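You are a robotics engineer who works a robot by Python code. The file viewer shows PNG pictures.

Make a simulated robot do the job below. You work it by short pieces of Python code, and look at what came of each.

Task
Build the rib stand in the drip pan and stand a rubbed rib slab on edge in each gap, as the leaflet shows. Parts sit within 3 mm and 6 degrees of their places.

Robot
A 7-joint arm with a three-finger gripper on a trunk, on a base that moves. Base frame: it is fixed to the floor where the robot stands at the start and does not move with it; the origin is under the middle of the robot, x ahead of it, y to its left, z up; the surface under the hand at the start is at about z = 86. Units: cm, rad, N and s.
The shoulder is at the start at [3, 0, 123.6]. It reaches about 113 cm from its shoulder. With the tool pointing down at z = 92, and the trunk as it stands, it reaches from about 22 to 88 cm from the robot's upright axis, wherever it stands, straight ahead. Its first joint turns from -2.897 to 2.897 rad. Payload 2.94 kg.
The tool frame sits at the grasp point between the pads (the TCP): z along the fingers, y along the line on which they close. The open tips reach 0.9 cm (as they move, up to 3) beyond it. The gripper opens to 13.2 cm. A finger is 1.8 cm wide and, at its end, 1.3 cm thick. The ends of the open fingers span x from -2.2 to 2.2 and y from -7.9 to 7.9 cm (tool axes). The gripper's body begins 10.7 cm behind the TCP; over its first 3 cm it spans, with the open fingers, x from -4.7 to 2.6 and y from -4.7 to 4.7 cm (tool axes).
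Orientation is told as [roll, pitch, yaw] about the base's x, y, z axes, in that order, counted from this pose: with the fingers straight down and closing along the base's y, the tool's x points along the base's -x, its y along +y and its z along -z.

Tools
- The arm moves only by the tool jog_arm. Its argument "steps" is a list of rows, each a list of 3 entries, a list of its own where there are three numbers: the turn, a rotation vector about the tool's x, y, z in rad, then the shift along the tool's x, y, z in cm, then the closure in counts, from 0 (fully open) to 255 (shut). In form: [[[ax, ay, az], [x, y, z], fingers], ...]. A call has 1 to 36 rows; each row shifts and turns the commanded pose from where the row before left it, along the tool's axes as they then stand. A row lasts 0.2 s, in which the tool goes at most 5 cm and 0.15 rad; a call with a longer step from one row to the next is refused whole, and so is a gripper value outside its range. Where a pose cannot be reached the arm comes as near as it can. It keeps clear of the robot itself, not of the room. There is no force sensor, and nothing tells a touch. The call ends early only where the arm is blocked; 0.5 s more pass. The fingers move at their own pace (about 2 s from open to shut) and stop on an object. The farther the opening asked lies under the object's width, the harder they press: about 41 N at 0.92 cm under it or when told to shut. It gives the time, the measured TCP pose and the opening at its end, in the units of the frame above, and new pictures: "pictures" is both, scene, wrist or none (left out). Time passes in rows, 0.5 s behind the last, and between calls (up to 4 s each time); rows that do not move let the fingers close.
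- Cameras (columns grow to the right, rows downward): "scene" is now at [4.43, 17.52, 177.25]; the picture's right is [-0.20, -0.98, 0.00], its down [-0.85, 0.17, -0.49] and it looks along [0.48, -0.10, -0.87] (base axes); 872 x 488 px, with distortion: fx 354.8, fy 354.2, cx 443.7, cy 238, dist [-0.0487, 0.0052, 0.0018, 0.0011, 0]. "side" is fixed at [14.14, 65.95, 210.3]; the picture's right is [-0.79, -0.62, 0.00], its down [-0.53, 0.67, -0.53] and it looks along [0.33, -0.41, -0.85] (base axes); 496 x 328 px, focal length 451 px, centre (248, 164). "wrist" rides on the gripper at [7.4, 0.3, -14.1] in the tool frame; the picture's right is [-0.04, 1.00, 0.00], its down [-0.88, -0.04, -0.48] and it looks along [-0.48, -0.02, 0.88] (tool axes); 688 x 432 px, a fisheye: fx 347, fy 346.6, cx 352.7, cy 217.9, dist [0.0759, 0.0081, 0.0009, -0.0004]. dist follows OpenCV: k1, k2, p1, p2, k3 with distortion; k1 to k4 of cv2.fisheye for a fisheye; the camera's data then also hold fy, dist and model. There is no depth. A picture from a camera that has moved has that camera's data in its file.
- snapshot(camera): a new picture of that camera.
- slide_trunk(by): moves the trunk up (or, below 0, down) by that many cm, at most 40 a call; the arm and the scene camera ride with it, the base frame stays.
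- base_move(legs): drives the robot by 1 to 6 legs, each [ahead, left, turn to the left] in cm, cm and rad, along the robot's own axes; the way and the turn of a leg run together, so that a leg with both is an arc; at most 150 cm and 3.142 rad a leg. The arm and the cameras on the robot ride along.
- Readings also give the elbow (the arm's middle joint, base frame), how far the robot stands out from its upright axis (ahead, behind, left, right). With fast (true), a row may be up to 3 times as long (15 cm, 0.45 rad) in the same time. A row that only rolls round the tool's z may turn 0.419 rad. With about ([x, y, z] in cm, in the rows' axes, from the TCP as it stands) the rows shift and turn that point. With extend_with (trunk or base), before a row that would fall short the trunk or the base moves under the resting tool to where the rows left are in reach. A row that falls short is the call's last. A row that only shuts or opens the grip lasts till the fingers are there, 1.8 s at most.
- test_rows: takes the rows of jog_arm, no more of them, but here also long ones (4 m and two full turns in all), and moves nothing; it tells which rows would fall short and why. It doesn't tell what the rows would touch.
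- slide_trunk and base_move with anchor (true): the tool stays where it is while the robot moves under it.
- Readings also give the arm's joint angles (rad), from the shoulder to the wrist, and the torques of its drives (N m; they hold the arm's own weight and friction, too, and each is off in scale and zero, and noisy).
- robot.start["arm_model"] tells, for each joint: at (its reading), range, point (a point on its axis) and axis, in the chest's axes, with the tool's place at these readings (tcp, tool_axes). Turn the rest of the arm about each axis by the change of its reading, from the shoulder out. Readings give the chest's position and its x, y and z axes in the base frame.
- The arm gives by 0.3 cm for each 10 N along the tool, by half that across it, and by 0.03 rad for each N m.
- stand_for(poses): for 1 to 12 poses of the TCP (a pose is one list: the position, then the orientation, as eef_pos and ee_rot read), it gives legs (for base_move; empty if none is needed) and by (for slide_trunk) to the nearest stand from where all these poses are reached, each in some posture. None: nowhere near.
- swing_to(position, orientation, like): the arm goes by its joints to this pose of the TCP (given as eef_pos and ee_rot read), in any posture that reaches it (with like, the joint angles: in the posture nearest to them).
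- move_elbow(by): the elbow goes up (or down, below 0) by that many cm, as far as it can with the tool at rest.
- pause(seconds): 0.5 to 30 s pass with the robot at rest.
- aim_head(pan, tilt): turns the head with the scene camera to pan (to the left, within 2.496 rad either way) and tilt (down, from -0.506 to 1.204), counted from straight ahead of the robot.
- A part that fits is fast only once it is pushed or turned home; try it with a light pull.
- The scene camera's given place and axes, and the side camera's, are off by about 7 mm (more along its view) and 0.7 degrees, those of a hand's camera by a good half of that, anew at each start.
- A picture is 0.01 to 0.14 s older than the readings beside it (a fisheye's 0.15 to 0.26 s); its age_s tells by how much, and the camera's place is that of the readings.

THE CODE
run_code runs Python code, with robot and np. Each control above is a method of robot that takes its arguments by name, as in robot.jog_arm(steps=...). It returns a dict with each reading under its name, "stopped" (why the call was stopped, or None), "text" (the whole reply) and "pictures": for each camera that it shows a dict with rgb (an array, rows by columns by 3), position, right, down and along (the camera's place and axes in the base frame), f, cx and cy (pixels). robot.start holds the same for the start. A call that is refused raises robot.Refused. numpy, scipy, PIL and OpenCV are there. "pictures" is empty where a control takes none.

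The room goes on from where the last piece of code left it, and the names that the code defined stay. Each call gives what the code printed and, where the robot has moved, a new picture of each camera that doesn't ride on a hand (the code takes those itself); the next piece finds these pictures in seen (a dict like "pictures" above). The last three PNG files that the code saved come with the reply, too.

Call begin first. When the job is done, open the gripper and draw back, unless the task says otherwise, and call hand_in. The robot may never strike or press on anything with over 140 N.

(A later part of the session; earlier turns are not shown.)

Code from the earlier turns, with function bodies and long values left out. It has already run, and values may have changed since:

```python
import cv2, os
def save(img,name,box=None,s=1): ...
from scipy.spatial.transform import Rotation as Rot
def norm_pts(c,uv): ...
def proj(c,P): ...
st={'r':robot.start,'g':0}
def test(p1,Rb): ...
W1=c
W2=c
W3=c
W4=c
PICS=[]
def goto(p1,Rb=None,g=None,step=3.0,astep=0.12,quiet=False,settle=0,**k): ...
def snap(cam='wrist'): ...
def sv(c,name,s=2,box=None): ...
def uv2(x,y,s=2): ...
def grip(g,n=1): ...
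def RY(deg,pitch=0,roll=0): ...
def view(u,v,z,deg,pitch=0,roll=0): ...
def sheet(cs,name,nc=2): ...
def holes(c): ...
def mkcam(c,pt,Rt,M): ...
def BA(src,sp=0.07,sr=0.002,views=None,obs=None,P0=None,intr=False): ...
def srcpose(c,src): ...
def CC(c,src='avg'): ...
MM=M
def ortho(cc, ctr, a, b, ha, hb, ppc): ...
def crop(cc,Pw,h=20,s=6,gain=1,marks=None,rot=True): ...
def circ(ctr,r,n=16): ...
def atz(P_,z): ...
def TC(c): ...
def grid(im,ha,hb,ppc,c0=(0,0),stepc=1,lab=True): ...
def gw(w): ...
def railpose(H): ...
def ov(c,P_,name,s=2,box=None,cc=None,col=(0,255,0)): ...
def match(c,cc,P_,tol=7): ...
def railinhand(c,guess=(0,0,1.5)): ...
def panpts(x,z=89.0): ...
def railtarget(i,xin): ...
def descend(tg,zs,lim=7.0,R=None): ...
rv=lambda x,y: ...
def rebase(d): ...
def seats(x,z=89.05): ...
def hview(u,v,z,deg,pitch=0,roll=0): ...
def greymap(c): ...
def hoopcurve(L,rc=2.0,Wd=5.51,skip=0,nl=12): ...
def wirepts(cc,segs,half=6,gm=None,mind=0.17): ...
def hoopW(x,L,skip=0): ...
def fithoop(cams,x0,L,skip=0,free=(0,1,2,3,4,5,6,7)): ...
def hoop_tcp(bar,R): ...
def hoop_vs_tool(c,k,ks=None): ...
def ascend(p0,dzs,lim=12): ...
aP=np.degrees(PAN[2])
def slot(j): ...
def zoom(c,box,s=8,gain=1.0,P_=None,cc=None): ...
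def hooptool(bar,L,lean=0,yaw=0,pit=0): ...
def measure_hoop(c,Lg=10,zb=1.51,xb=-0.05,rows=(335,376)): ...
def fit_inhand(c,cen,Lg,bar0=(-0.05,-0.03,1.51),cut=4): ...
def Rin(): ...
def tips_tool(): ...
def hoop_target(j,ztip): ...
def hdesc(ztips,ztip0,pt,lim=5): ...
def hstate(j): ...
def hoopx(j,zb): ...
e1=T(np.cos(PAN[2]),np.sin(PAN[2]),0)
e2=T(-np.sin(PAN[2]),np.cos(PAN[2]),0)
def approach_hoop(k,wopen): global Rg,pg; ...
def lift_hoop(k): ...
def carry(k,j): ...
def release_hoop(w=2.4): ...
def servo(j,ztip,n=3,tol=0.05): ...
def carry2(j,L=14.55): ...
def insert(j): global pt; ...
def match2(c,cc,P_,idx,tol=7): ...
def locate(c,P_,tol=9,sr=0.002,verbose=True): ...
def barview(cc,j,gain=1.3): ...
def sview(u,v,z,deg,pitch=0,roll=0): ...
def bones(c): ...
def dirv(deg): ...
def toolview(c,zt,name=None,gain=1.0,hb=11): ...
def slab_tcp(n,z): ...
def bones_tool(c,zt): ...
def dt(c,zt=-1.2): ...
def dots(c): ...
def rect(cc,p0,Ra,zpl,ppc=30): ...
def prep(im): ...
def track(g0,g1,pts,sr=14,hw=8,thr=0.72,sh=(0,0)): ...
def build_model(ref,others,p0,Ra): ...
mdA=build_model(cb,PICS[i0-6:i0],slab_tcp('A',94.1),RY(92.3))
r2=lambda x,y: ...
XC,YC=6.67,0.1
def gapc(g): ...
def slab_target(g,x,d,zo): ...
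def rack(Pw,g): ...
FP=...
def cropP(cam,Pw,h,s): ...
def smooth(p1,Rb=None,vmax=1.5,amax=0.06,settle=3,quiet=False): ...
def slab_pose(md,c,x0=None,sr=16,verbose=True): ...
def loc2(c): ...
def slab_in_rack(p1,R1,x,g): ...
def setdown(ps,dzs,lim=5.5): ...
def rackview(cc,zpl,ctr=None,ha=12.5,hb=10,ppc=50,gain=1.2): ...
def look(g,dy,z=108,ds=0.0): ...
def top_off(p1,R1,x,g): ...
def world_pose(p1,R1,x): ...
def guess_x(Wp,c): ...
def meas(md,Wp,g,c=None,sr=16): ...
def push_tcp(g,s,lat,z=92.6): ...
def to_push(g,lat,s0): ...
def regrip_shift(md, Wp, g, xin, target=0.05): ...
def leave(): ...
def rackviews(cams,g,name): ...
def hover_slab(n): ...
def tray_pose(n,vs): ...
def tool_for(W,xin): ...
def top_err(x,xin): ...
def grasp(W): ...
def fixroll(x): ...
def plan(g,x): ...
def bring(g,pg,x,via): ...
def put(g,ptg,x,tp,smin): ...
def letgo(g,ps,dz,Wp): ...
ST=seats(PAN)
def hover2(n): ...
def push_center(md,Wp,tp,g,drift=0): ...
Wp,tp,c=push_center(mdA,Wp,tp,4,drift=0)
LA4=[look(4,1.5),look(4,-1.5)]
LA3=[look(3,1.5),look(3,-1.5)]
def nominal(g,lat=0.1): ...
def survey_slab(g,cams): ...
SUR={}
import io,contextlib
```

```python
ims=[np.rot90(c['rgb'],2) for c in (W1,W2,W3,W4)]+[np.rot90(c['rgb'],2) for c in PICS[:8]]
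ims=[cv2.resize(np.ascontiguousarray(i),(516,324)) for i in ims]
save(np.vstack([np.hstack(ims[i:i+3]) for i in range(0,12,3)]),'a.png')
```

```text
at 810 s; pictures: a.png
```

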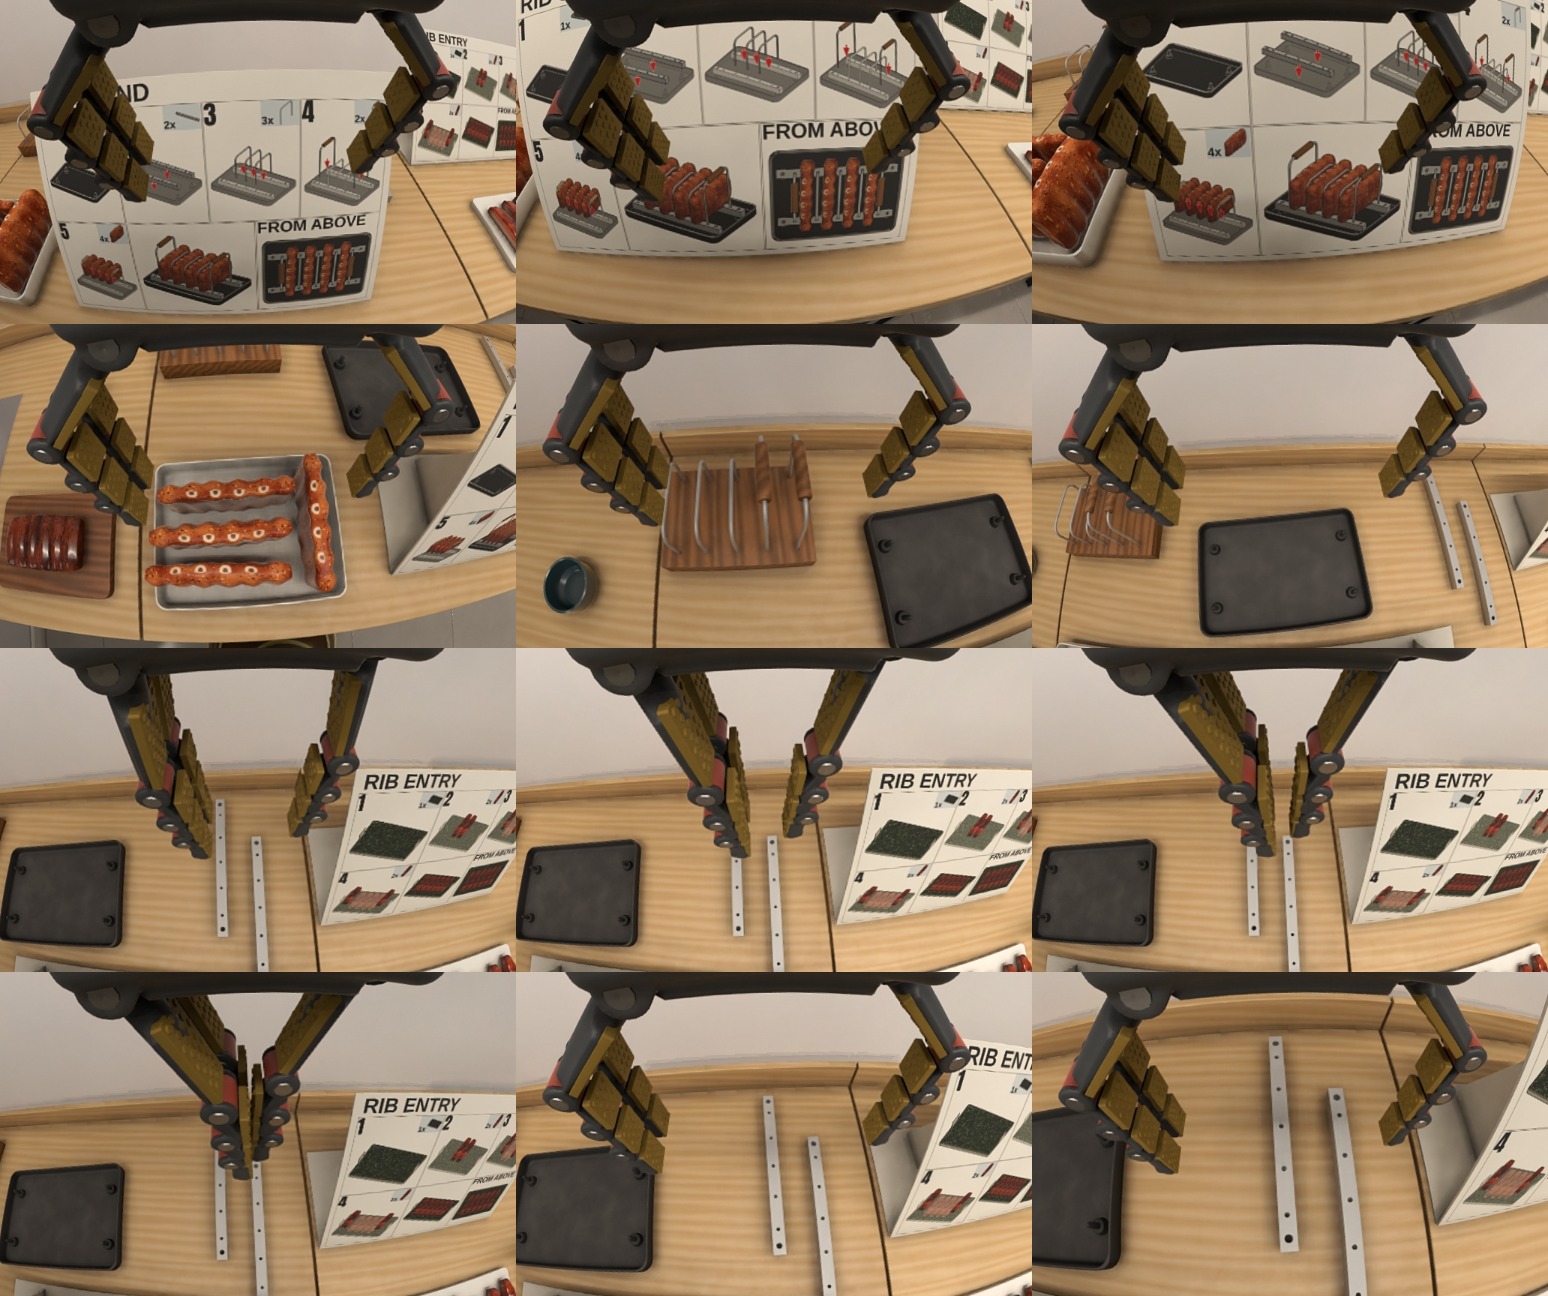

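```python
im=np.rot90(W2['rgb'],2).copy()
save(im,'a.png',(320,170,540,340),6)
print(rack(ST,2))
```

```text
[[  5.51    9.774  89.05 ]
 [  5.51    7.369  89.05 ]
 [  5.51    2.456  89.05 ]
 [  5.51   -2.456  89.05 ]
 [  5.51   -7.368  89.05 ]
 [  5.51  -12.281  89.05 ]
 [  5.51  -14.686  89.05 ]
 [ -5.51    9.774  89.05 ]
 [ -5.51    7.369  89.05 ]
 [ -5.51    2.456  89.05 ]
 [ -5.51   -2.456  89.05 ]
 [ -5.51   -7.368  89.05 ]
 [ -5.51  -12.281  89.05 ]
 [ -5.51  -14.686  89.05 ]]
at 810 s; pictures: a.png
```

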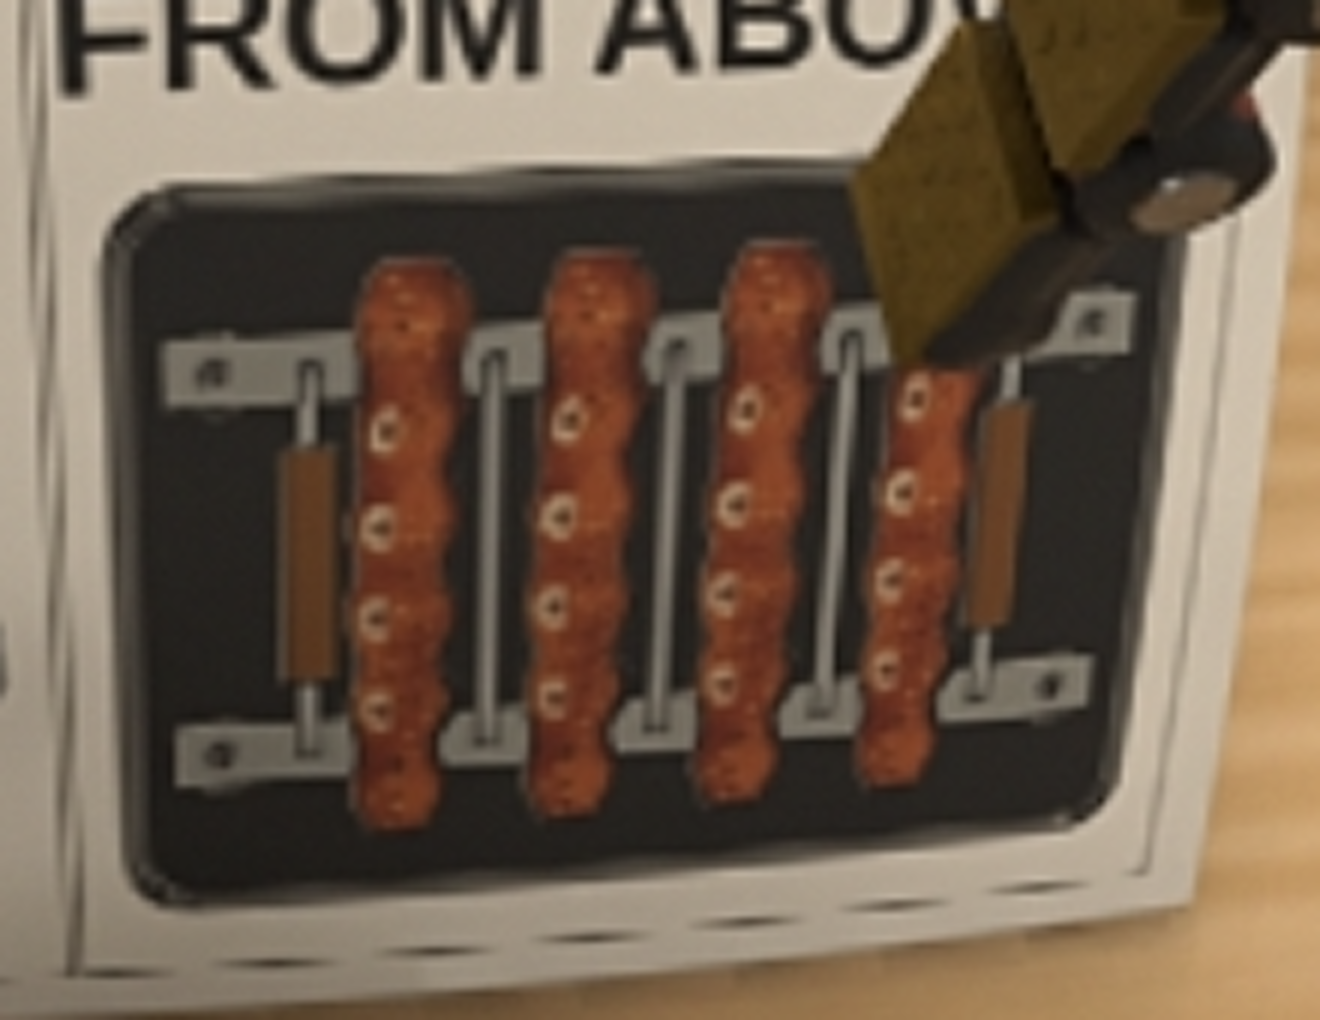

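```python
def l2n(P6):
    P6=np.array(P6,float); X=320+(P6[:,0]+0.5)/6-0.5; Y=170+(P6[:,1]+0.5)/6-0.5
    return norm_pts(W2,np.c_[687-X,431-Y])
hs=l2n([(212,374),(1092,321),(222,755),(1049,686)])
Hm=cv2.getPerspectiveTransform(np.float32(hs[:,:2]),np.float32([(-12.23,5.51),(12.23,5.51),(-12.23,-5.51),(12.23,-5.51)]))
tr=lambda P6: cv2.perspectiveTransform(np.float32(l2n(P6)[:,:2])[None],Hm)[0]
BL={1:[(388,431),(379,526),(375,617),(378,708)],2:[(570,419),(560,514),(551,607),(553,697)],3:[(747,409),(736,503),(724,593),(723,682)],4:[(916,399),(903,491),(891,580),(886,668)]}
for g in BL:
    q=tr(BL[g]); q[:,0]-=(g-2.5)*4.912; print(g,'lat(left+)',-q[:,0],'s',q[:,1], 'mean',-q[:,0].mean(),q[:,1].mean())
print('hoops',tr([(308,565),(491,550),(667,537),(836,525),(998,515)]))
# rectified leaflet picture
Hi=np.linalg.inv(Hm); ppc=50; s=(np.arange(1400)+.5)/ppc-14; t=10-(np.arange(1000)+.5)/ppc; S,Tt=np.meshgrid(s,t)
n_=cv2.perspectiveTransform(np.float32(np.dstack([S,Tt]).reshape(1,-1,2)),Hi)[0]
Pw=W2['position']+n_[:,:1]*np.array(W2['right'])+n_[:,1:]*np.array(W2['down'])+np.array(W2['along'])
uv=proj(W2,Pw).reshape(1000,1400,2).astype(np.float32); LF=cv2.remap(W2['rgb'],uv[...,0],uv[...,1],cv2.INTER_CUBIC)
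im=np.clip(LF*1.5,0,255).astype(np.uint8)
for g in range(1,5): xg=int(700+(g-2.5)*4.912*50); cv2.line(im,(xg,0),(xg,1000),(0,255,0),1)
cv2.line(im,(0,500),(1400,500),(0,255,0),1)
save(im,'a.png')
```

```text
1 lat(left+) [0.265 0.503 0.603 0.503] s [ 3.691  1.041 -1.598 -4.355] mean 0.4683268 -0.30514872
2 lat(left+) [0.278 0.471 0.63  0.469] s [ 3.717  1.049 -1.657 -4.404] mean 0.46210945 -0.32385063
3 lat(left+) [0.275 0.429 0.605 0.444] s [ 3.676  1.008 -1.632 -4.368] mean 0.43788454 -0.32912976
4 lat(left+) [0.294 0.449 0.561 0.439] s [ 3.63   0.985 -1.661 -4.393] mean 0.43597925 -0.35970938
hoops [[-9.791  0.045]
 [-4.807  0.143]
 [ 0.108  0.163]
 [ 5.     0.136]
 [ 9.911  0.033]]
at 810 s; pictures: a.png
```

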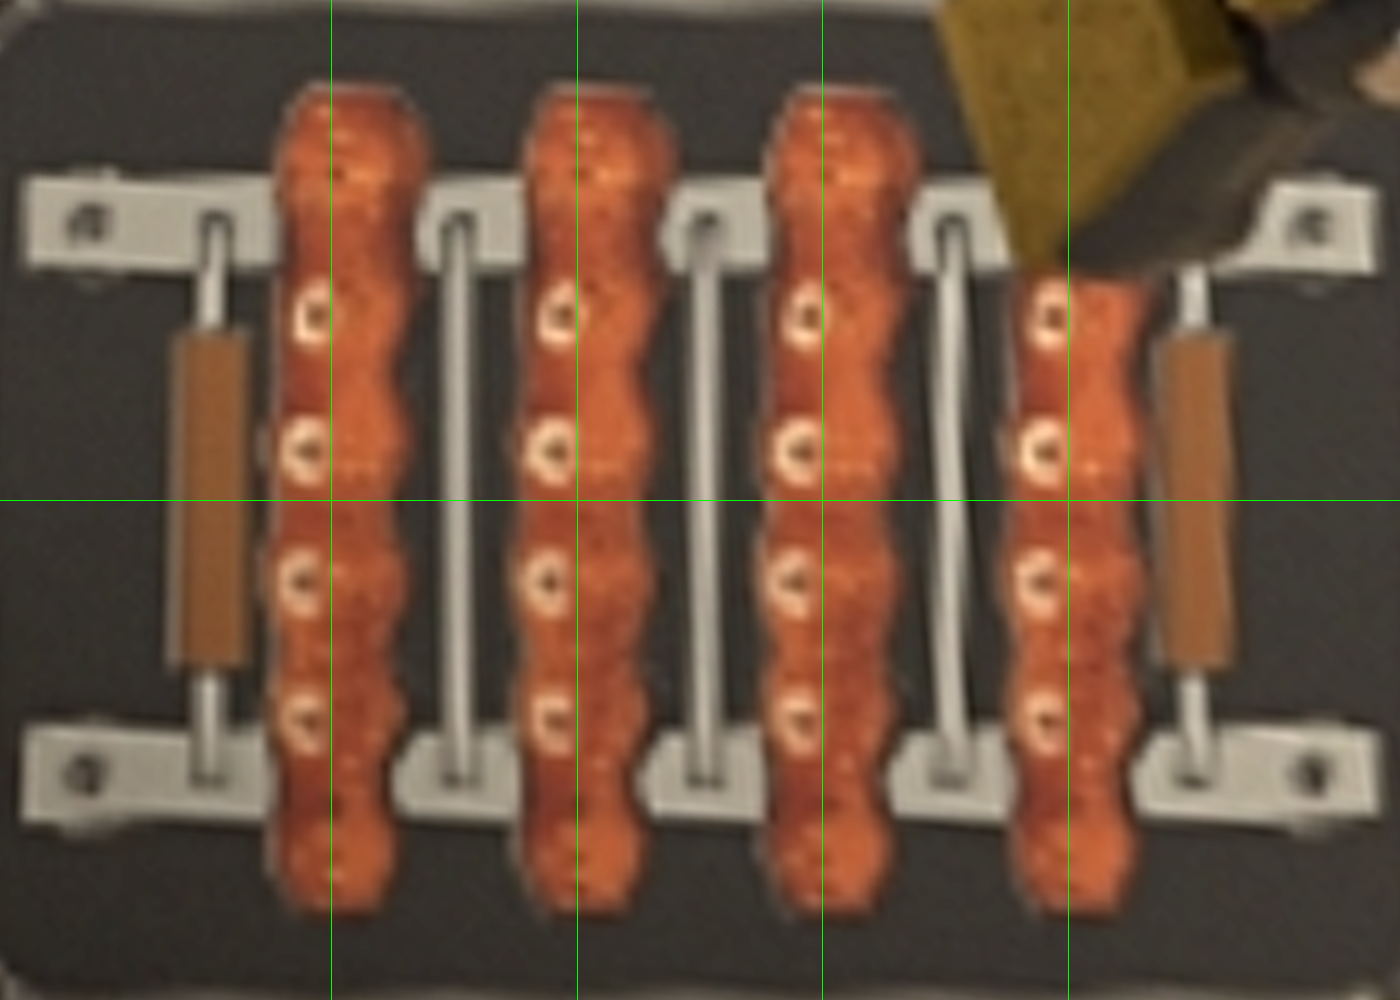

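```python
TOP={}
for lat in (9.5,7.4,5.0,2.5,0,-2.5,-5.0,-7.4,-9.5):
    TOP[lat]=look(2,lat-2.456)
im=np.vstack([np.hstack([cv2.resize(rackview(TOP[l],97.9,None,12.5,10,50),(625,500),interpolation=cv2.INTER_AREA) for l in ls]) for ls in ((9.5,7.4,5.0),(2.5,0,-2.5),(-5.0,-7.4,-9.5))])
save(im,'a.png')
```

```text
loc2 [0 7] shift [0.011 0.012 0.   ] vs cmd [-0.057  0.039  0.114]
no holes
loc2 [0 7] shift [-0.04  -0.018 -0.02 ] vs cmd [-0.052  0.07   0.029]
loc2 [ 0  7 13] shift [ 0.018  0.038 -0.04 ] vs cmd [-0.001  0.212 -0.065]
loc2 [ 0  6  7 13] shift [ 0.024 -0.013 -0.027] vs cmd [-0.01   0.111 -0.013]
loc2 [ 6 13] shift [ 0.054  0.023 -0.039] vs cmd [-0.108  0.119 -0.078]
loc2 [13] shift [ 0.107 -0.07   0.001] vs cmd [-0.077  0.033 -0.046]
no holes
loc2 [ 6 13] shift [ 0.048 -0.033 -0.019] vs cmd [-0.08   0.03  -0.077]
at 822 s; pictures: scene, side, a.png
```

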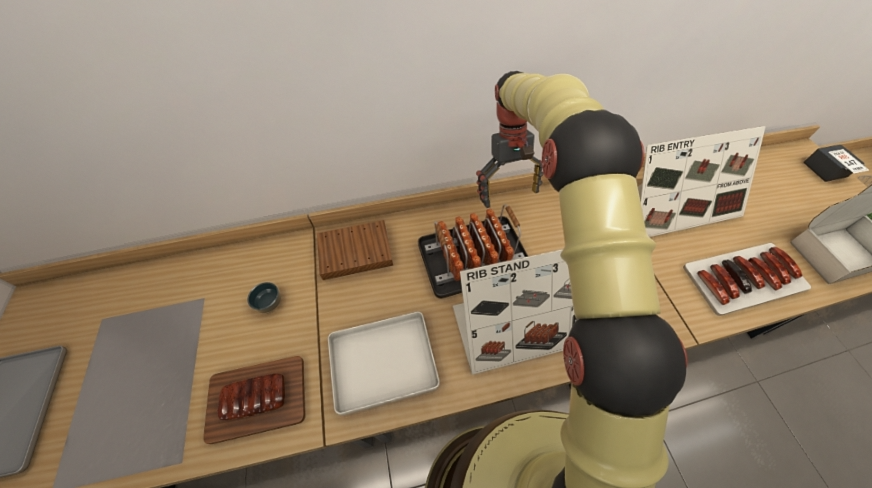

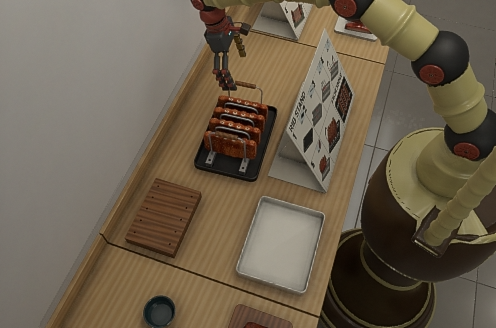

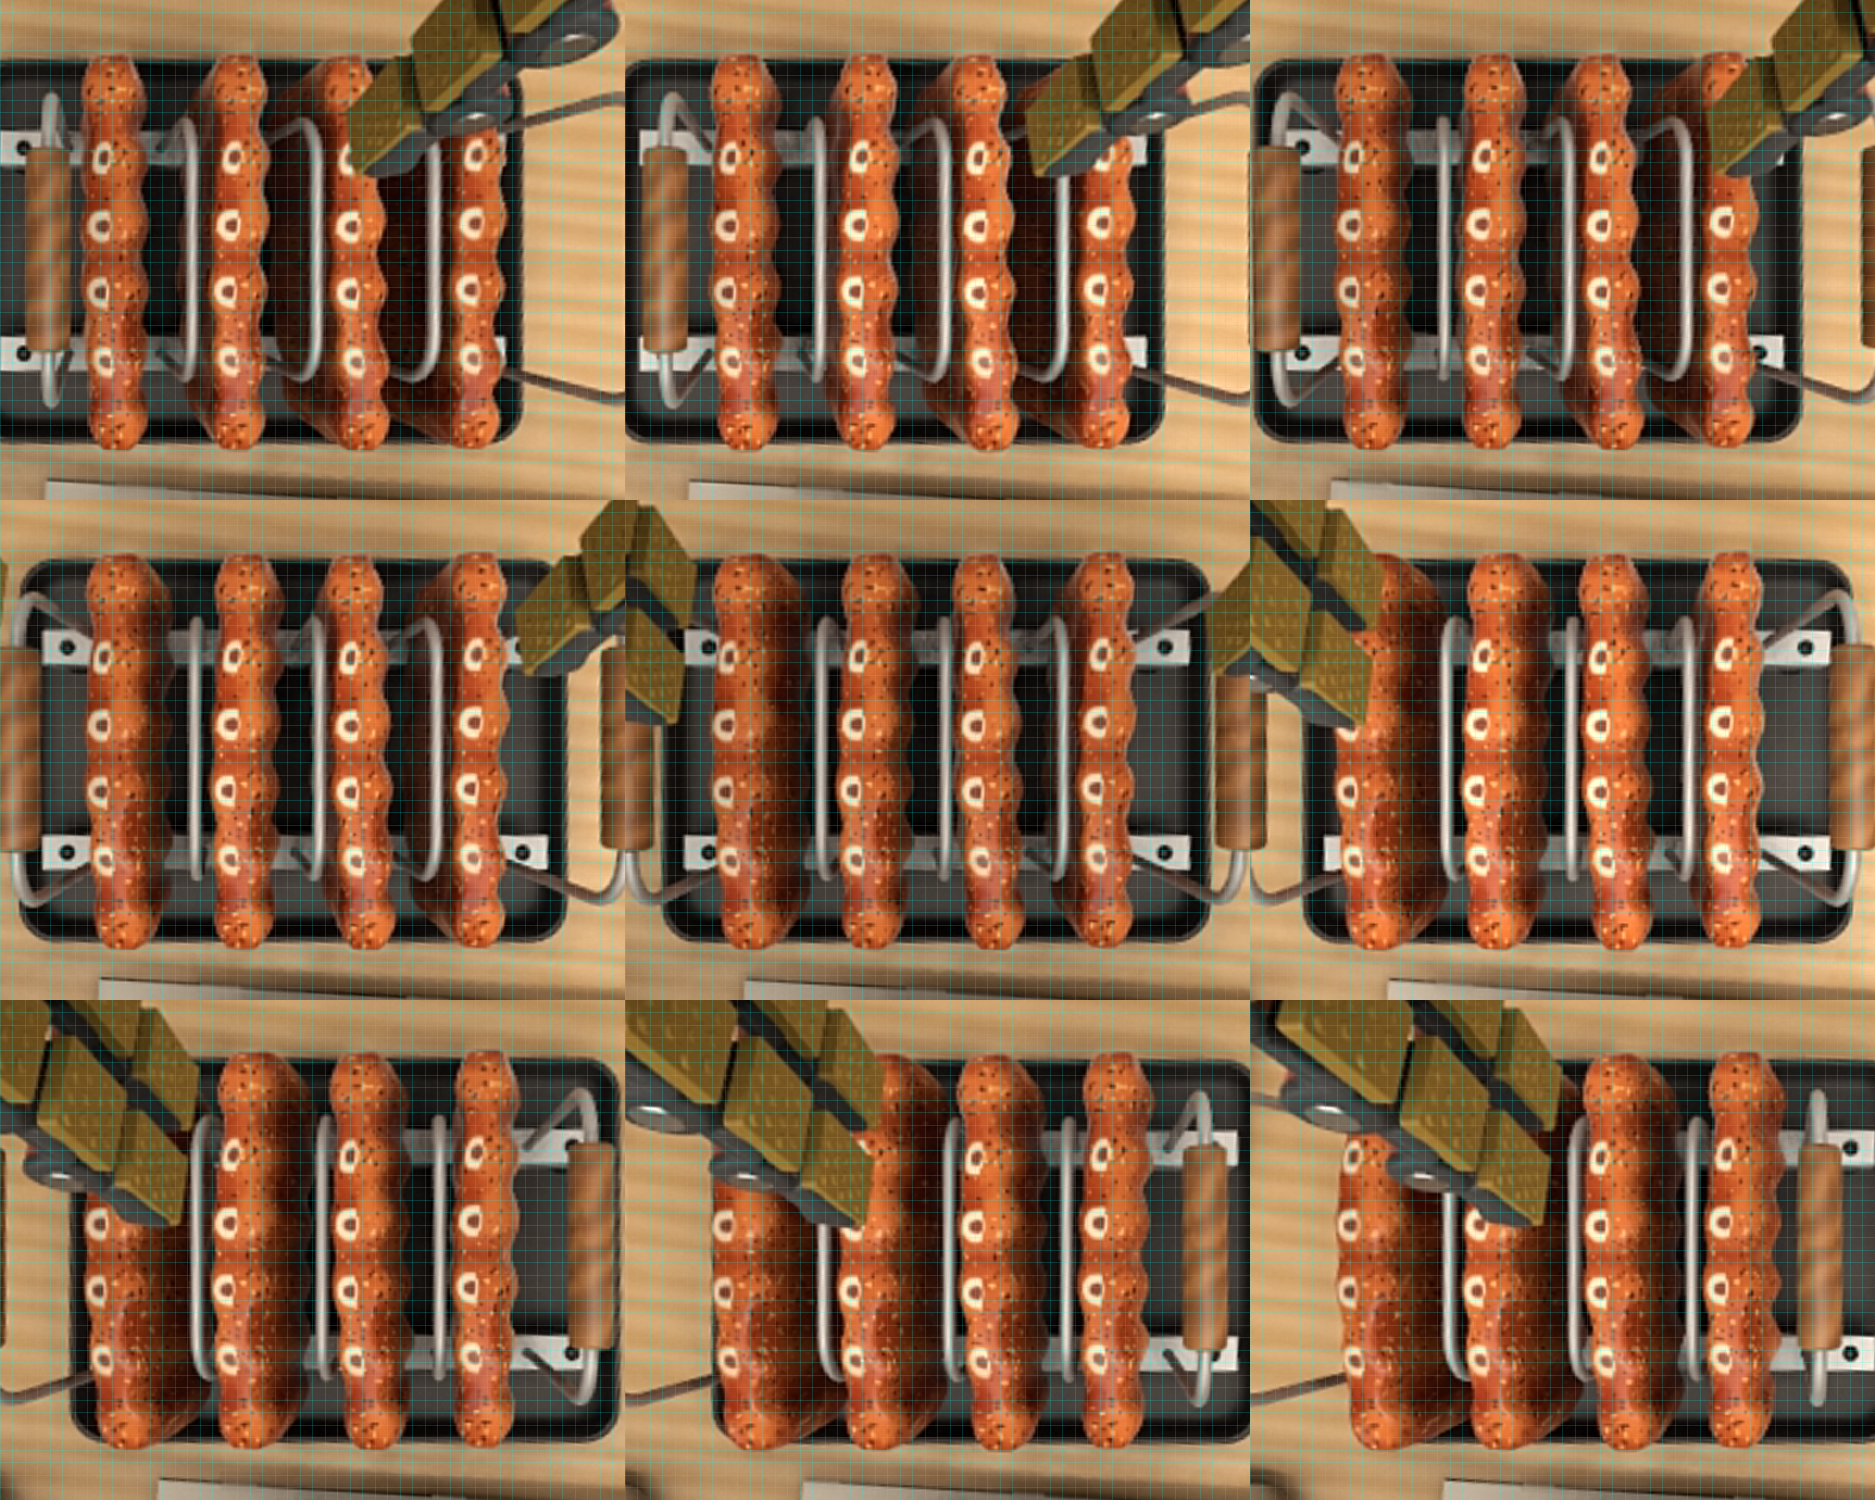

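```python
BS=[3.7,1.02,-1.63,-4.39]; BY=np.array([-0.18,0,0.13,0.02])
def marrow(imb,ppc,rad=0.2):
    # centre of the dark spot in a light ring; imb: blue channel patch
    n=int(0.42*ppc); yy,xx=np.mgrid[-n:n+1,-n:n+1]/ppc; rr=np.hypot(xx,yy)
    tm=np.clip((rr-rad)/0.15+0.5,0,1).astype(np.float32); mask=(rr<0.38).astype(np.float32)
    s=np.nan_to_num(cv2.matchTemplate(imb.astype(np.float32),tm-tm[mask>0].mean(),cv2.TM_CCORR,mask=mask)); k=np.unravel_index(s.argmax(),s.shape)
    return (k[1]-(s.shape[1]-1)/2)/ppc,-(k[0]-(s.shape[0]-1)/2)/ppc,s.max()/mask.sum()
def bone_pos(cams,g,l0=0.8,maxoff=5.5,z=97.9):
    out=[]
    for cc in cams:
        if abs((cc['position']-gapc(g))@e2-l0)>maxoff: continue
        row=[]
        for s,y in zip(BS,BY):
            im=ortho(cc,atz(gapc(g)+s*e1+(l0+y)*e2,z),-e2,e1,1.2,1.0,60)[...,2]
            a,b,q=marrow(im,60); row.append((s+b,l0+y-a,q))
        out.append(row)
    return np.array(out)
def report(cams,gs=(1,2,3,4),l0=0.8):
    for g in gs:
        o=bone_pos(cams,g,l0); o[o[...,2]<0.5*np.median(o[...,2])]=np.nan; m=np.nanmedian(o,0)
        print('gap',g,'n',len(o),'s',m[:,0],'lat',m[:,1],'mean lat %.2f'%m[:,1].mean(),'per view',np.nanmean(o[...,1]-BY,1),'yaw %.1f'%np.degrees(np.polyfit(m[:,0],m[:,1]-BY,1)[0]))
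report(TOP.values())
# leaflet
prof=LF[350:650,:,2].astype(float).mean(0); hx=[]
for j in (-1,0,1):
    x0=int(700+j*245.6); w_=np.clip(prof[x0-30:x0+31]-prof[x0-30:x0+31].max()*0.5,0,None); hx.append(((w_*np.arange(-30,31)).sum()/w_.sum()+x0+0.5-700)/50-j*4.912)
print('leaflet hoops offset (right+)',hx)
for g in (1,2,3,4):
    row=[]
    for s,y in zip(BS,BY):
        xc=int(round(700+((g-2.5)*4.912-0.5-y)*50)); yc=int(round(500-s*50)); a,b,q=marrow(LF[yc-40:yc+40,xc-45:xc+45,2],50); row.append(((500-yc)/50+b,-((xc-700)/50+a-(g-2.5)*4.912)))
    row=np.array(row); print('leaflet',g,row[:,0],row[:,1],row[:,1].mean())
lf=np.clip(LF*1.6,0,255).astype(np.uint8); lf=np.roll(lf,-int(round(np.mean(hx)*50)),1)
def strip(im): 
    im=grid(im,im.shape[1]/100,10,50,(0,0),0.5,lab=False); cv2.line(im,(im.shape[1]//2,0),(im.shape[1]//2,1000),(0,255,0),1); return im
xs=int(round(700-0.5*245.6)); L2=strip(lf[:,xs-150:xs+150].copy())
def mine(g,l,z): return strip(np.clip(ortho(TOP[l],atz(gapc(g),z),-e2,e1,3,10,50)*1.1,0,255).astype(np.uint8))
save(np.hstack([L2,mine(2,5.0,97.5),mine(2,2.5,97.5),mine(2,0,93.5),mine(4,-5.0,97.5),mine(4,-9.5,93.5)]),'a.png')
```

```text
gap 1 n 4 s [ 3.7    0.962 -1.688 -4.448] lat [0.97  1.05  1.113 0.92 ] mean lat 1.01 per view [1.033 0.942 1.017 1.029] yaw 1.7
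gap 2 n 4 s [ 3.733  1.012 -1.638 -4.407] lat [0.662 0.792 0.938 0.803] mean lat 0.80 per view [0.725 0.8   0.829 0.812] yaw 0.3
gap 3 n 4 s [ 3.692  0.953 -1.705 -4.465] lat [0.937 0.942 0.955 0.712] mean lat 0.89 per view [0.896 0.867 0.892 0.917] yaw 2.9
gap 4 n 4 s [ 3.833  1.095 -1.555 -4.332] lat [0.795 0.933 1.088 0.945] mean lat 0.94 per view [0.946 0.958 0.929 0.95 ] yaw 0.3
leaflet hoops offset (right+) [np.float64(0.06598723124456551), np.float64(0.0937412230097243), np.float64(0.0778347742737564)]
leaflet 1 [ 3.67  0.99 -1.65 -4.43] [0.302 0.442 0.582 0.422] 0.43699999999999983
leaflet 2 [ 3.65  0.97 -1.65 -4.43] [0.254 0.414 0.554 0.434] 0.41400000000000015
leaflet 3 [ 3.63  0.97 -1.65 -4.45] [0.246 0.426 0.526 0.386] 0.396
leaflet 4 [ 3.63  0.95 -1.67 -4.43] [0.258 0.438 0.518 0.418] 0.4079999999999999
at 822 s; pictures: a.png
```

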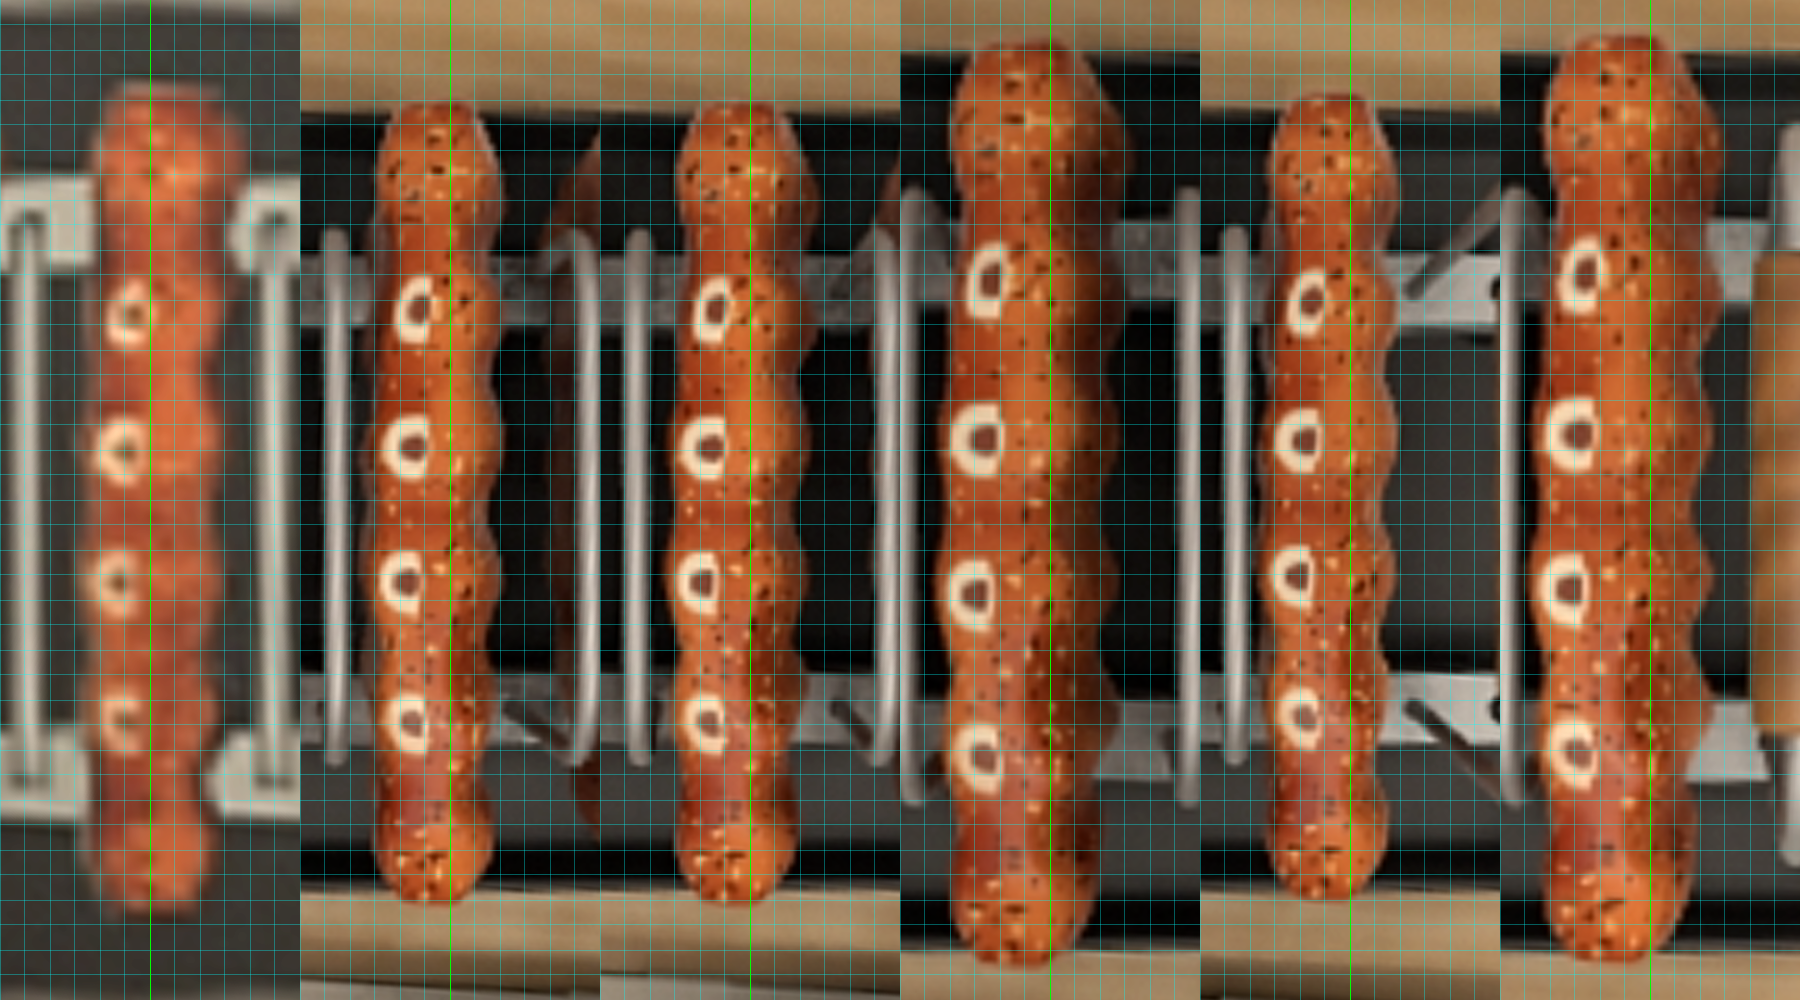

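```python
print(FP); print(st['r']['joint angles'] if 'joint angles' in st['r'] else st['r'].keys())
Pl=(mdA['P']-mdA['p0'])@mdA['Ra']
s_=XC-Pl[:,0]; l_=Pl[:,1]-YC-0.28; z_=96.85-Pl[:,2]   # nominal pose in rack coordinates
im=np.full((700,1500,3),255,np.uint8)
for k,(a,b) in enumerate(((5.8,8.5),(2.5,5.8),(-3,2.5))):
    for xx in range(-2,3): cv2.line(im,(250+500*k+xx*100,0),(250+500*k+xx*100,700),(200,200,200) if xx else (0,200,0),1)
    for zz in range(93,100): cv2.line(im,(0,int((99-zz)*100)),(1500,int((99-zz)*100)),(200,200,200),1)
    m=(s_>a)&(s_<=b)
    for s1,l1,z1 in zip(s_[m],l_[m],z_[m]): cv2.circle(im,(int(250+500*k-l1*100),int((99-z1)*100)),4,(200,0,0),-1); cv2.putText(im,'%.1f'%s1,(int(256+500*k-l1*100),int((99-z1)*100)),0,0.35,(0,0,0),1)
save(im,'a.png')
print(robot.start['arm_model'])
```

```text
[[ 2.2   1.5   2.85]
 [ 2.2   2.75  2.85]
 [ 2.35  2.2   0.3 ]
 [ 2.35  3.3   0.  ]
 [ 2.35  3.3  -2.8 ]
 [ 2.4   3.7  -5.5 ]
 [ 0.9  -1.5   2.85]
 [ 0.9  -2.75  2.85]
 [ 1.05 -3.3   0.  ]]
[-0.152, 0.7, 0.302, 1.047, -0.072, 1.375, -0.225]
{'at': [0.51557, -0.11903, 0.43162, 1.73049, 0.00105, 1.09676, -0.51609], 'range': [[-2.86234, 2.86234], [-1.46608, 2.05949], [-0.45379, 1.65806], [0.03491, 2.56563], [-2.86234, 2.86234], [-2.00713, 2.00713], [-3.00197, 3.00197]], 'point': [[2.69, 0.04, -17.68], [2.64, 0.05, 0.12], [0.26, 1.37, 22.31], [9.62, -3.96, 42.34], [21.51, -10.69, 40.07], [43.3, -23.03, 27.37], [43.33, -23.03, 20.37]], 'axis': [[0.0029, -0.0004, -1.0], [0.4931, 0.87, 0.0011], [0.4931, 0.87, 0.0011], [0.4931, 0.87, 0.0011], [0.7761, -0.4393, -0.4524], [0.4934, 0.8698, 0.0019], [0.0049, -0.0005, -1.0]], 'slides': [False, False, False, False, False, False, False], 'tcp': [43.43, -23.04, 0.57], 'tool_axes': [[-1.0, 0.0, -0.0049], [0.0, 1.0, -0.0005], [0.0049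, -0.0005, -1.0]]}
at 822 s; pictures: a.png
```

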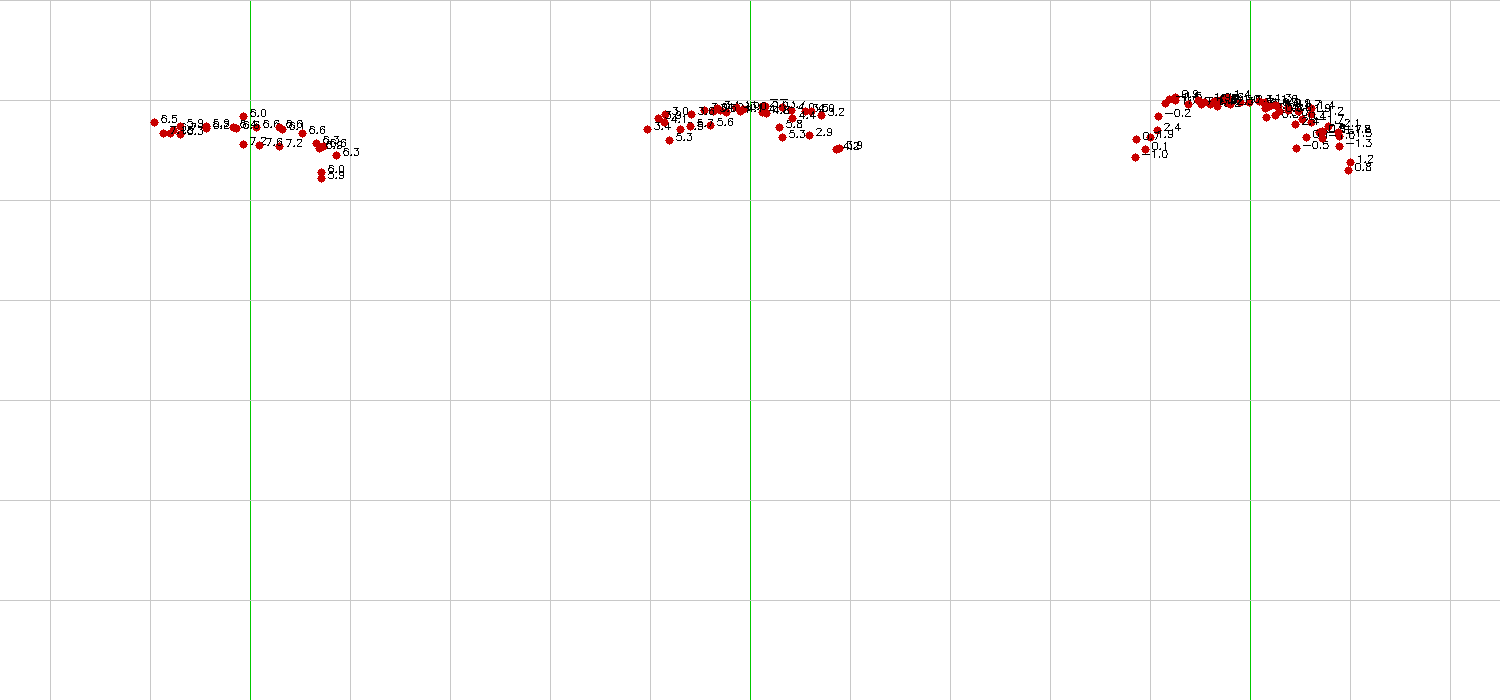

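```python
c=PICS[-1]; tc=TC(c); im=cv2.resize(np.rot90(c['rgb'],2).copy(),None,fx=2.6,fy=2.6,interpolation=cv2.INTER_CUBIC)
def draw(im,cam,P_,col,sc=2.6,closed=True):
    uv=proj(cam,np.array(P_,float)); uv=(np.c_[687-uv[:,0],431-uv[:,1]]+0.5)*sc-0.5; cv2.polylines(im,[np.int32(np.round(uv))],closed,col,1)
for x0,x1,y in((0.4,2.2,6.6),(-2.2,-0.4,6.6),(-0.9,0.9,-6.6)):
    draw(im,tc,[(x0,y,0.9),(x1,y,0.9),(x1,y,-1.9),(x0,y,-1.9)],(0,255,0)); sg=np.sign(y)
    draw(im,tc,[(x1,y,0.9),(x1,y+1.3*sg,0.9),(x1,y+1.9*sg,-1.9),(x1,y,-1.9)],(255,0,255))
save(im[300:850],'a.png')
RF=RY(aP+3,0,-0.15); TF=np.array([1.3,6.6,0.9])
RN=RY(aP+180-6,0,0.15); TN=np.array([0,-6.6,0.9])
def ptip(g,s,l,z,R,Tp): return atz(gapc(g)+s*e1+l*e2,z)-R@Tp
for R_,Tp,s in((RF,TF,7.0),(RN,TN,-7.1)):
    p_=ptip(2,s,1.6,96.2,R_,Tp); print(rack(p_+np.array([(0.4,6.6,.9),(2.2,6.6,.9),(-2.2,6.6,.9),(0.9,-6.6,.9),(-0.9,-6.6,.9),(7.4,0,-14.1),(-4.7,0,-10.7)])@R_.T,2).round(2))
```

```text
[[  7.9    1.65  96.2 ]
 [  6.1    1.55  96.2 ]
 [ 10.5    1.78  96.2 ]
 [  8.08 -11.41  98.17]
 [  9.88 -11.32  98.17]
 [  1.13  -3.   112.02]
 [ 13.24  -2.87 108.66]]
[[ -8.07 -11.42  98.17]
 [ -6.28 -11.61  98.17]
 [-10.65 -11.15  98.17]
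 [ -6.2    1.51  96.2 ]
 [ -8.     1.69  96.2 ]
 [ -0.19  -3.43 112.02]
 [-12.28  -2.67 108.66]]
at 822 s; pictures: a.png
```

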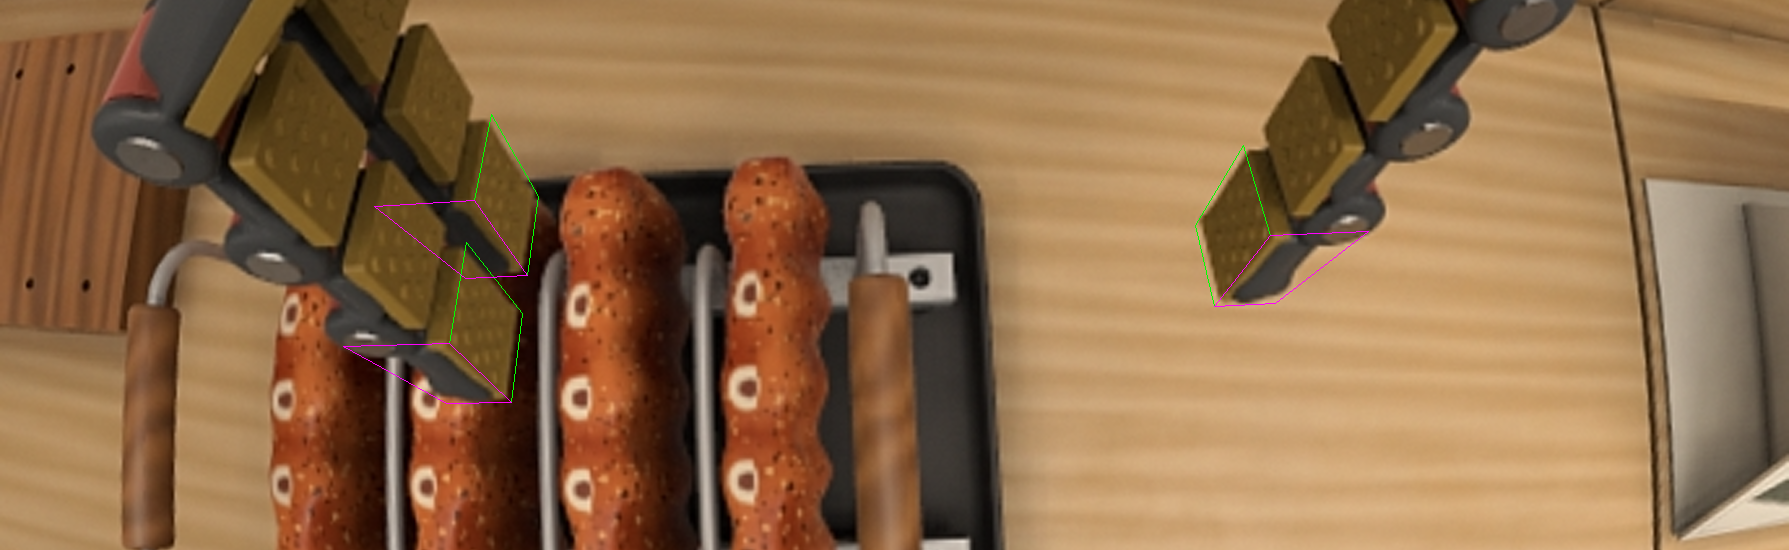

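```python
BYL=np.array([0.265,0.43,0.545,0.415]); BYL=BYL-BYL.mean()    # leaflet pattern
BONE={}
for g in (1,2,3,4):
    o=bone_pos(TOP.values(),g); o[o[...,2]<0.5*np.median(o[...,2])]=np.nan; BONE[g]=np.nanmedian(o,0)[:,:2]
def seebones(cc,guess,z=97.9):
    out={}
    for g in guess:
        row=[]
        for s,l in guess[g]:
            P_=atz(gapc(g)+s*e1+l*e2,z); uv=proj(cc,P_[None])[0]
            if not(12<uv[0]<676 and 10<uv[1]<422): row.append((np.nan,np.nan)); continue
            im=ortho(cc,P_,-e2,e1,1.15,0.85,60)[...,2]; a,b,q=marrow(im,60)
            row.append((s+b,l-a) if q>8 and abs(b)<0.4 and abs(a)<0.7 else (np.nan,np.nan))
        out[g]=np.array(row)
    return out
def shift_of(g,c,base=None):
    cc=mkcam(c,*srcpose(c,'avg'),MM); o=seebones(cc,BONE)
    if base is None: base=BONE
    d={k:o[k]-base[k] for k in o}; oth=np.vstack([d[k] for k in d if abs(k-g)==1]); ref=np.nanmedian(oth,0)
    print(' ref',ref,'n',np.sum(~np.isnan(oth[:,0])),'moved lat',d[g][:,1]-ref[1],'s %.2f'%np.nanmedian(d[g][:,0]-ref[0]))
    return o,d[g]-ref,ref
g=4
goto(ptip(g,7.0,1.95,104.5,RF,TF),RF,settle=1)
smooth(ptip(g,7.0,1.95,99.0,RF,TF),vmax=1.5,settle=4)
c0=snap(); shift_of(g,c0)
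smooth(ptip(g,7.0,1.95,96.2,RF,TF),vmax=0.6,settle=4)
c1=snap(); b0,_,ref=shift_of(g,c1)
sv(c1,'a.png')
```

```text
T [ 75.383 -33.952 106.48 ] err [-0.309  0.113  0.104] rerr [-0.001 -0.    -0.003] w 13.2 tq [1.78, -45.56, -16.42, -10.4, -0.05, -0.35, -0.39] chest 123.73
T [ 75.566 -33.973 101.01 ] err [-0.126  0.092  0.134] rerr [-0.001 -0.002 -0.003] w 13.2 tq [1.19, -45.12, -17.4, -10.42, 0.1, -0.2, -0.32]
 ref [-0.025  0.117] n 2 moved lat [-0.025 -0.008    nan    nan] s 0.01
T [ 75.643 -33.904  98.02 ] err [-0.049  0.161 -0.056] rerr [-0.001 -0.002 -0.003] w 13.2 tq [1.22, -46.59, -16.74, -10.49, 0.08, -0.3, -0.26]
 ref [-0.058  0.067] n 2 moved lat [-0.008  0.008    nan    nan] s 0.00
at 827 s; pictures: scene, side, a.png
```

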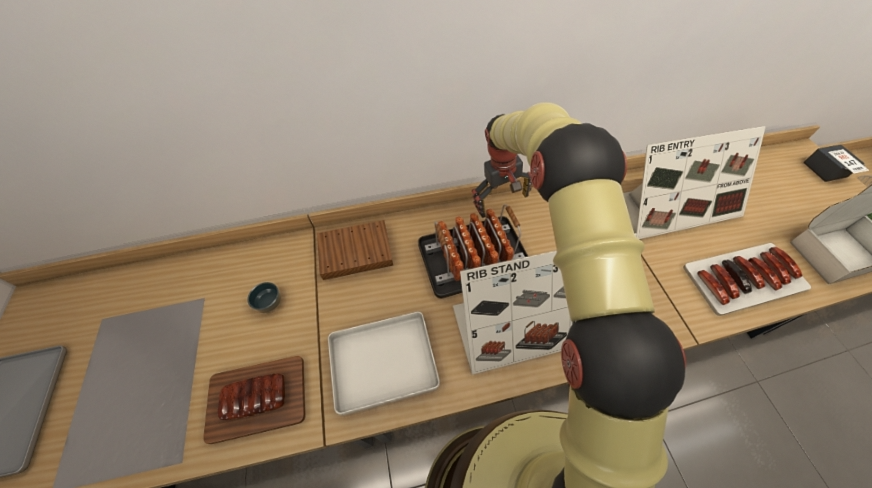

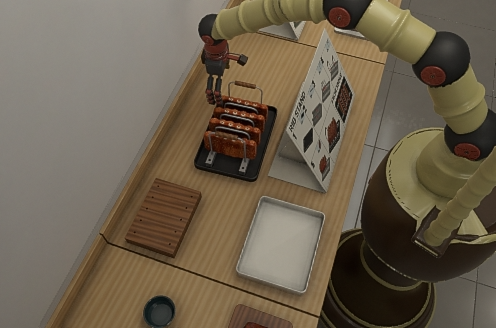

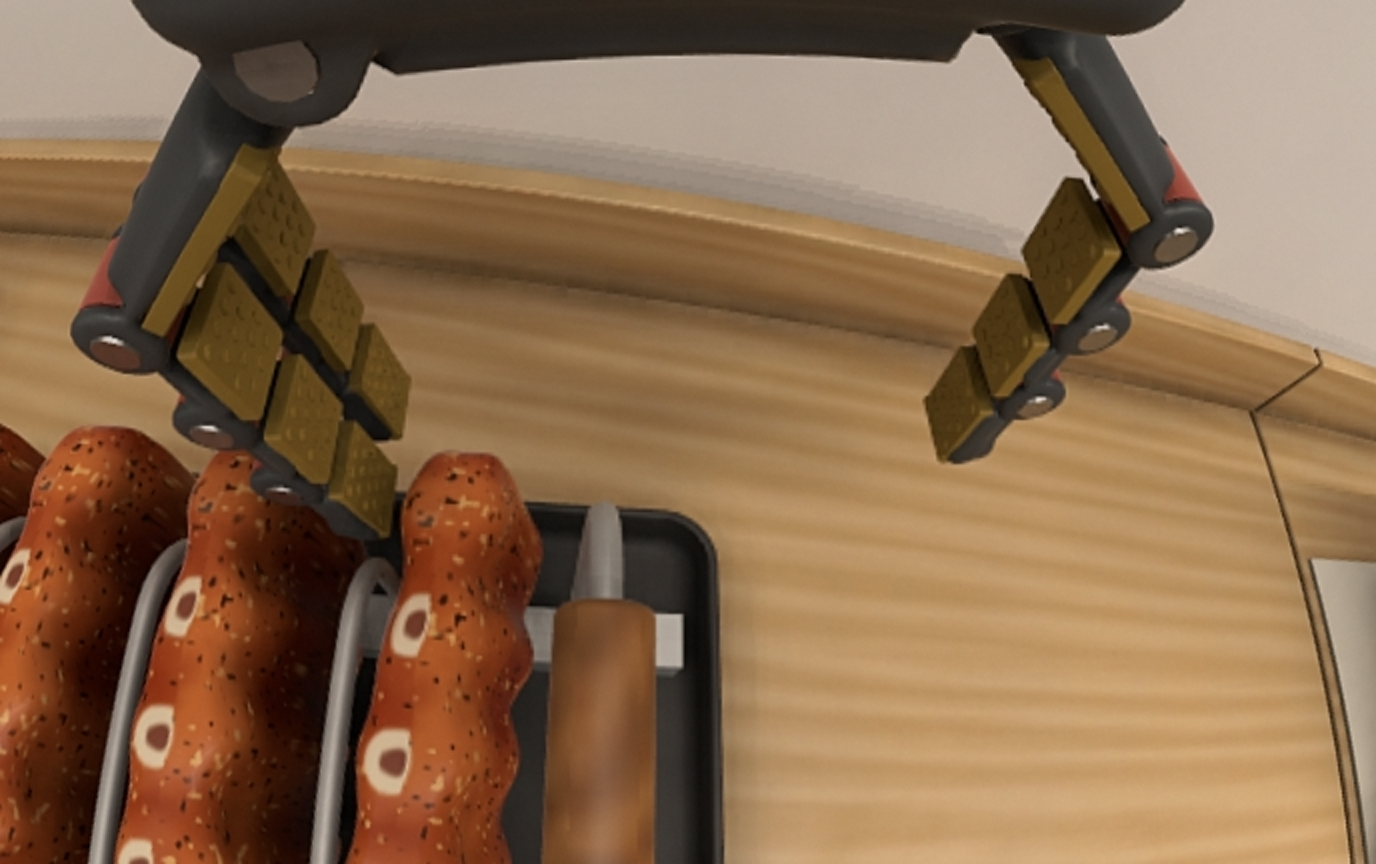

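```python
for l in (1.55,1.25,1.05,1.75):
    smooth(ptip(g,7.0,l,96.2,RF,TF),vmax=0.2,settle=3,quiet=True); c=snap(); print('l',l,end=''); shift_of(g,c,b0)
sv(c,'a.png')
```

```text
l 1.55 ref [ 0.067 -0.008] n 2 moved lat [-0.008 -0.008    nan    nan] s 0.00
l 1.25 ref [0.008 0.058] n 2 moved lat [-0.392 -0.392    nan    nan] s 0.01
l 1.05 ref [-0.042  0.083] n 2 moved lat [-0.667 -0.667    nan    nan] s 0.02
l 1.75 ref [-0.05   0.033] n 2 moved lat [-0.033 -0.033    nan    nan] s 0.01
at 834 s; pictures: scene, side, a.png
```

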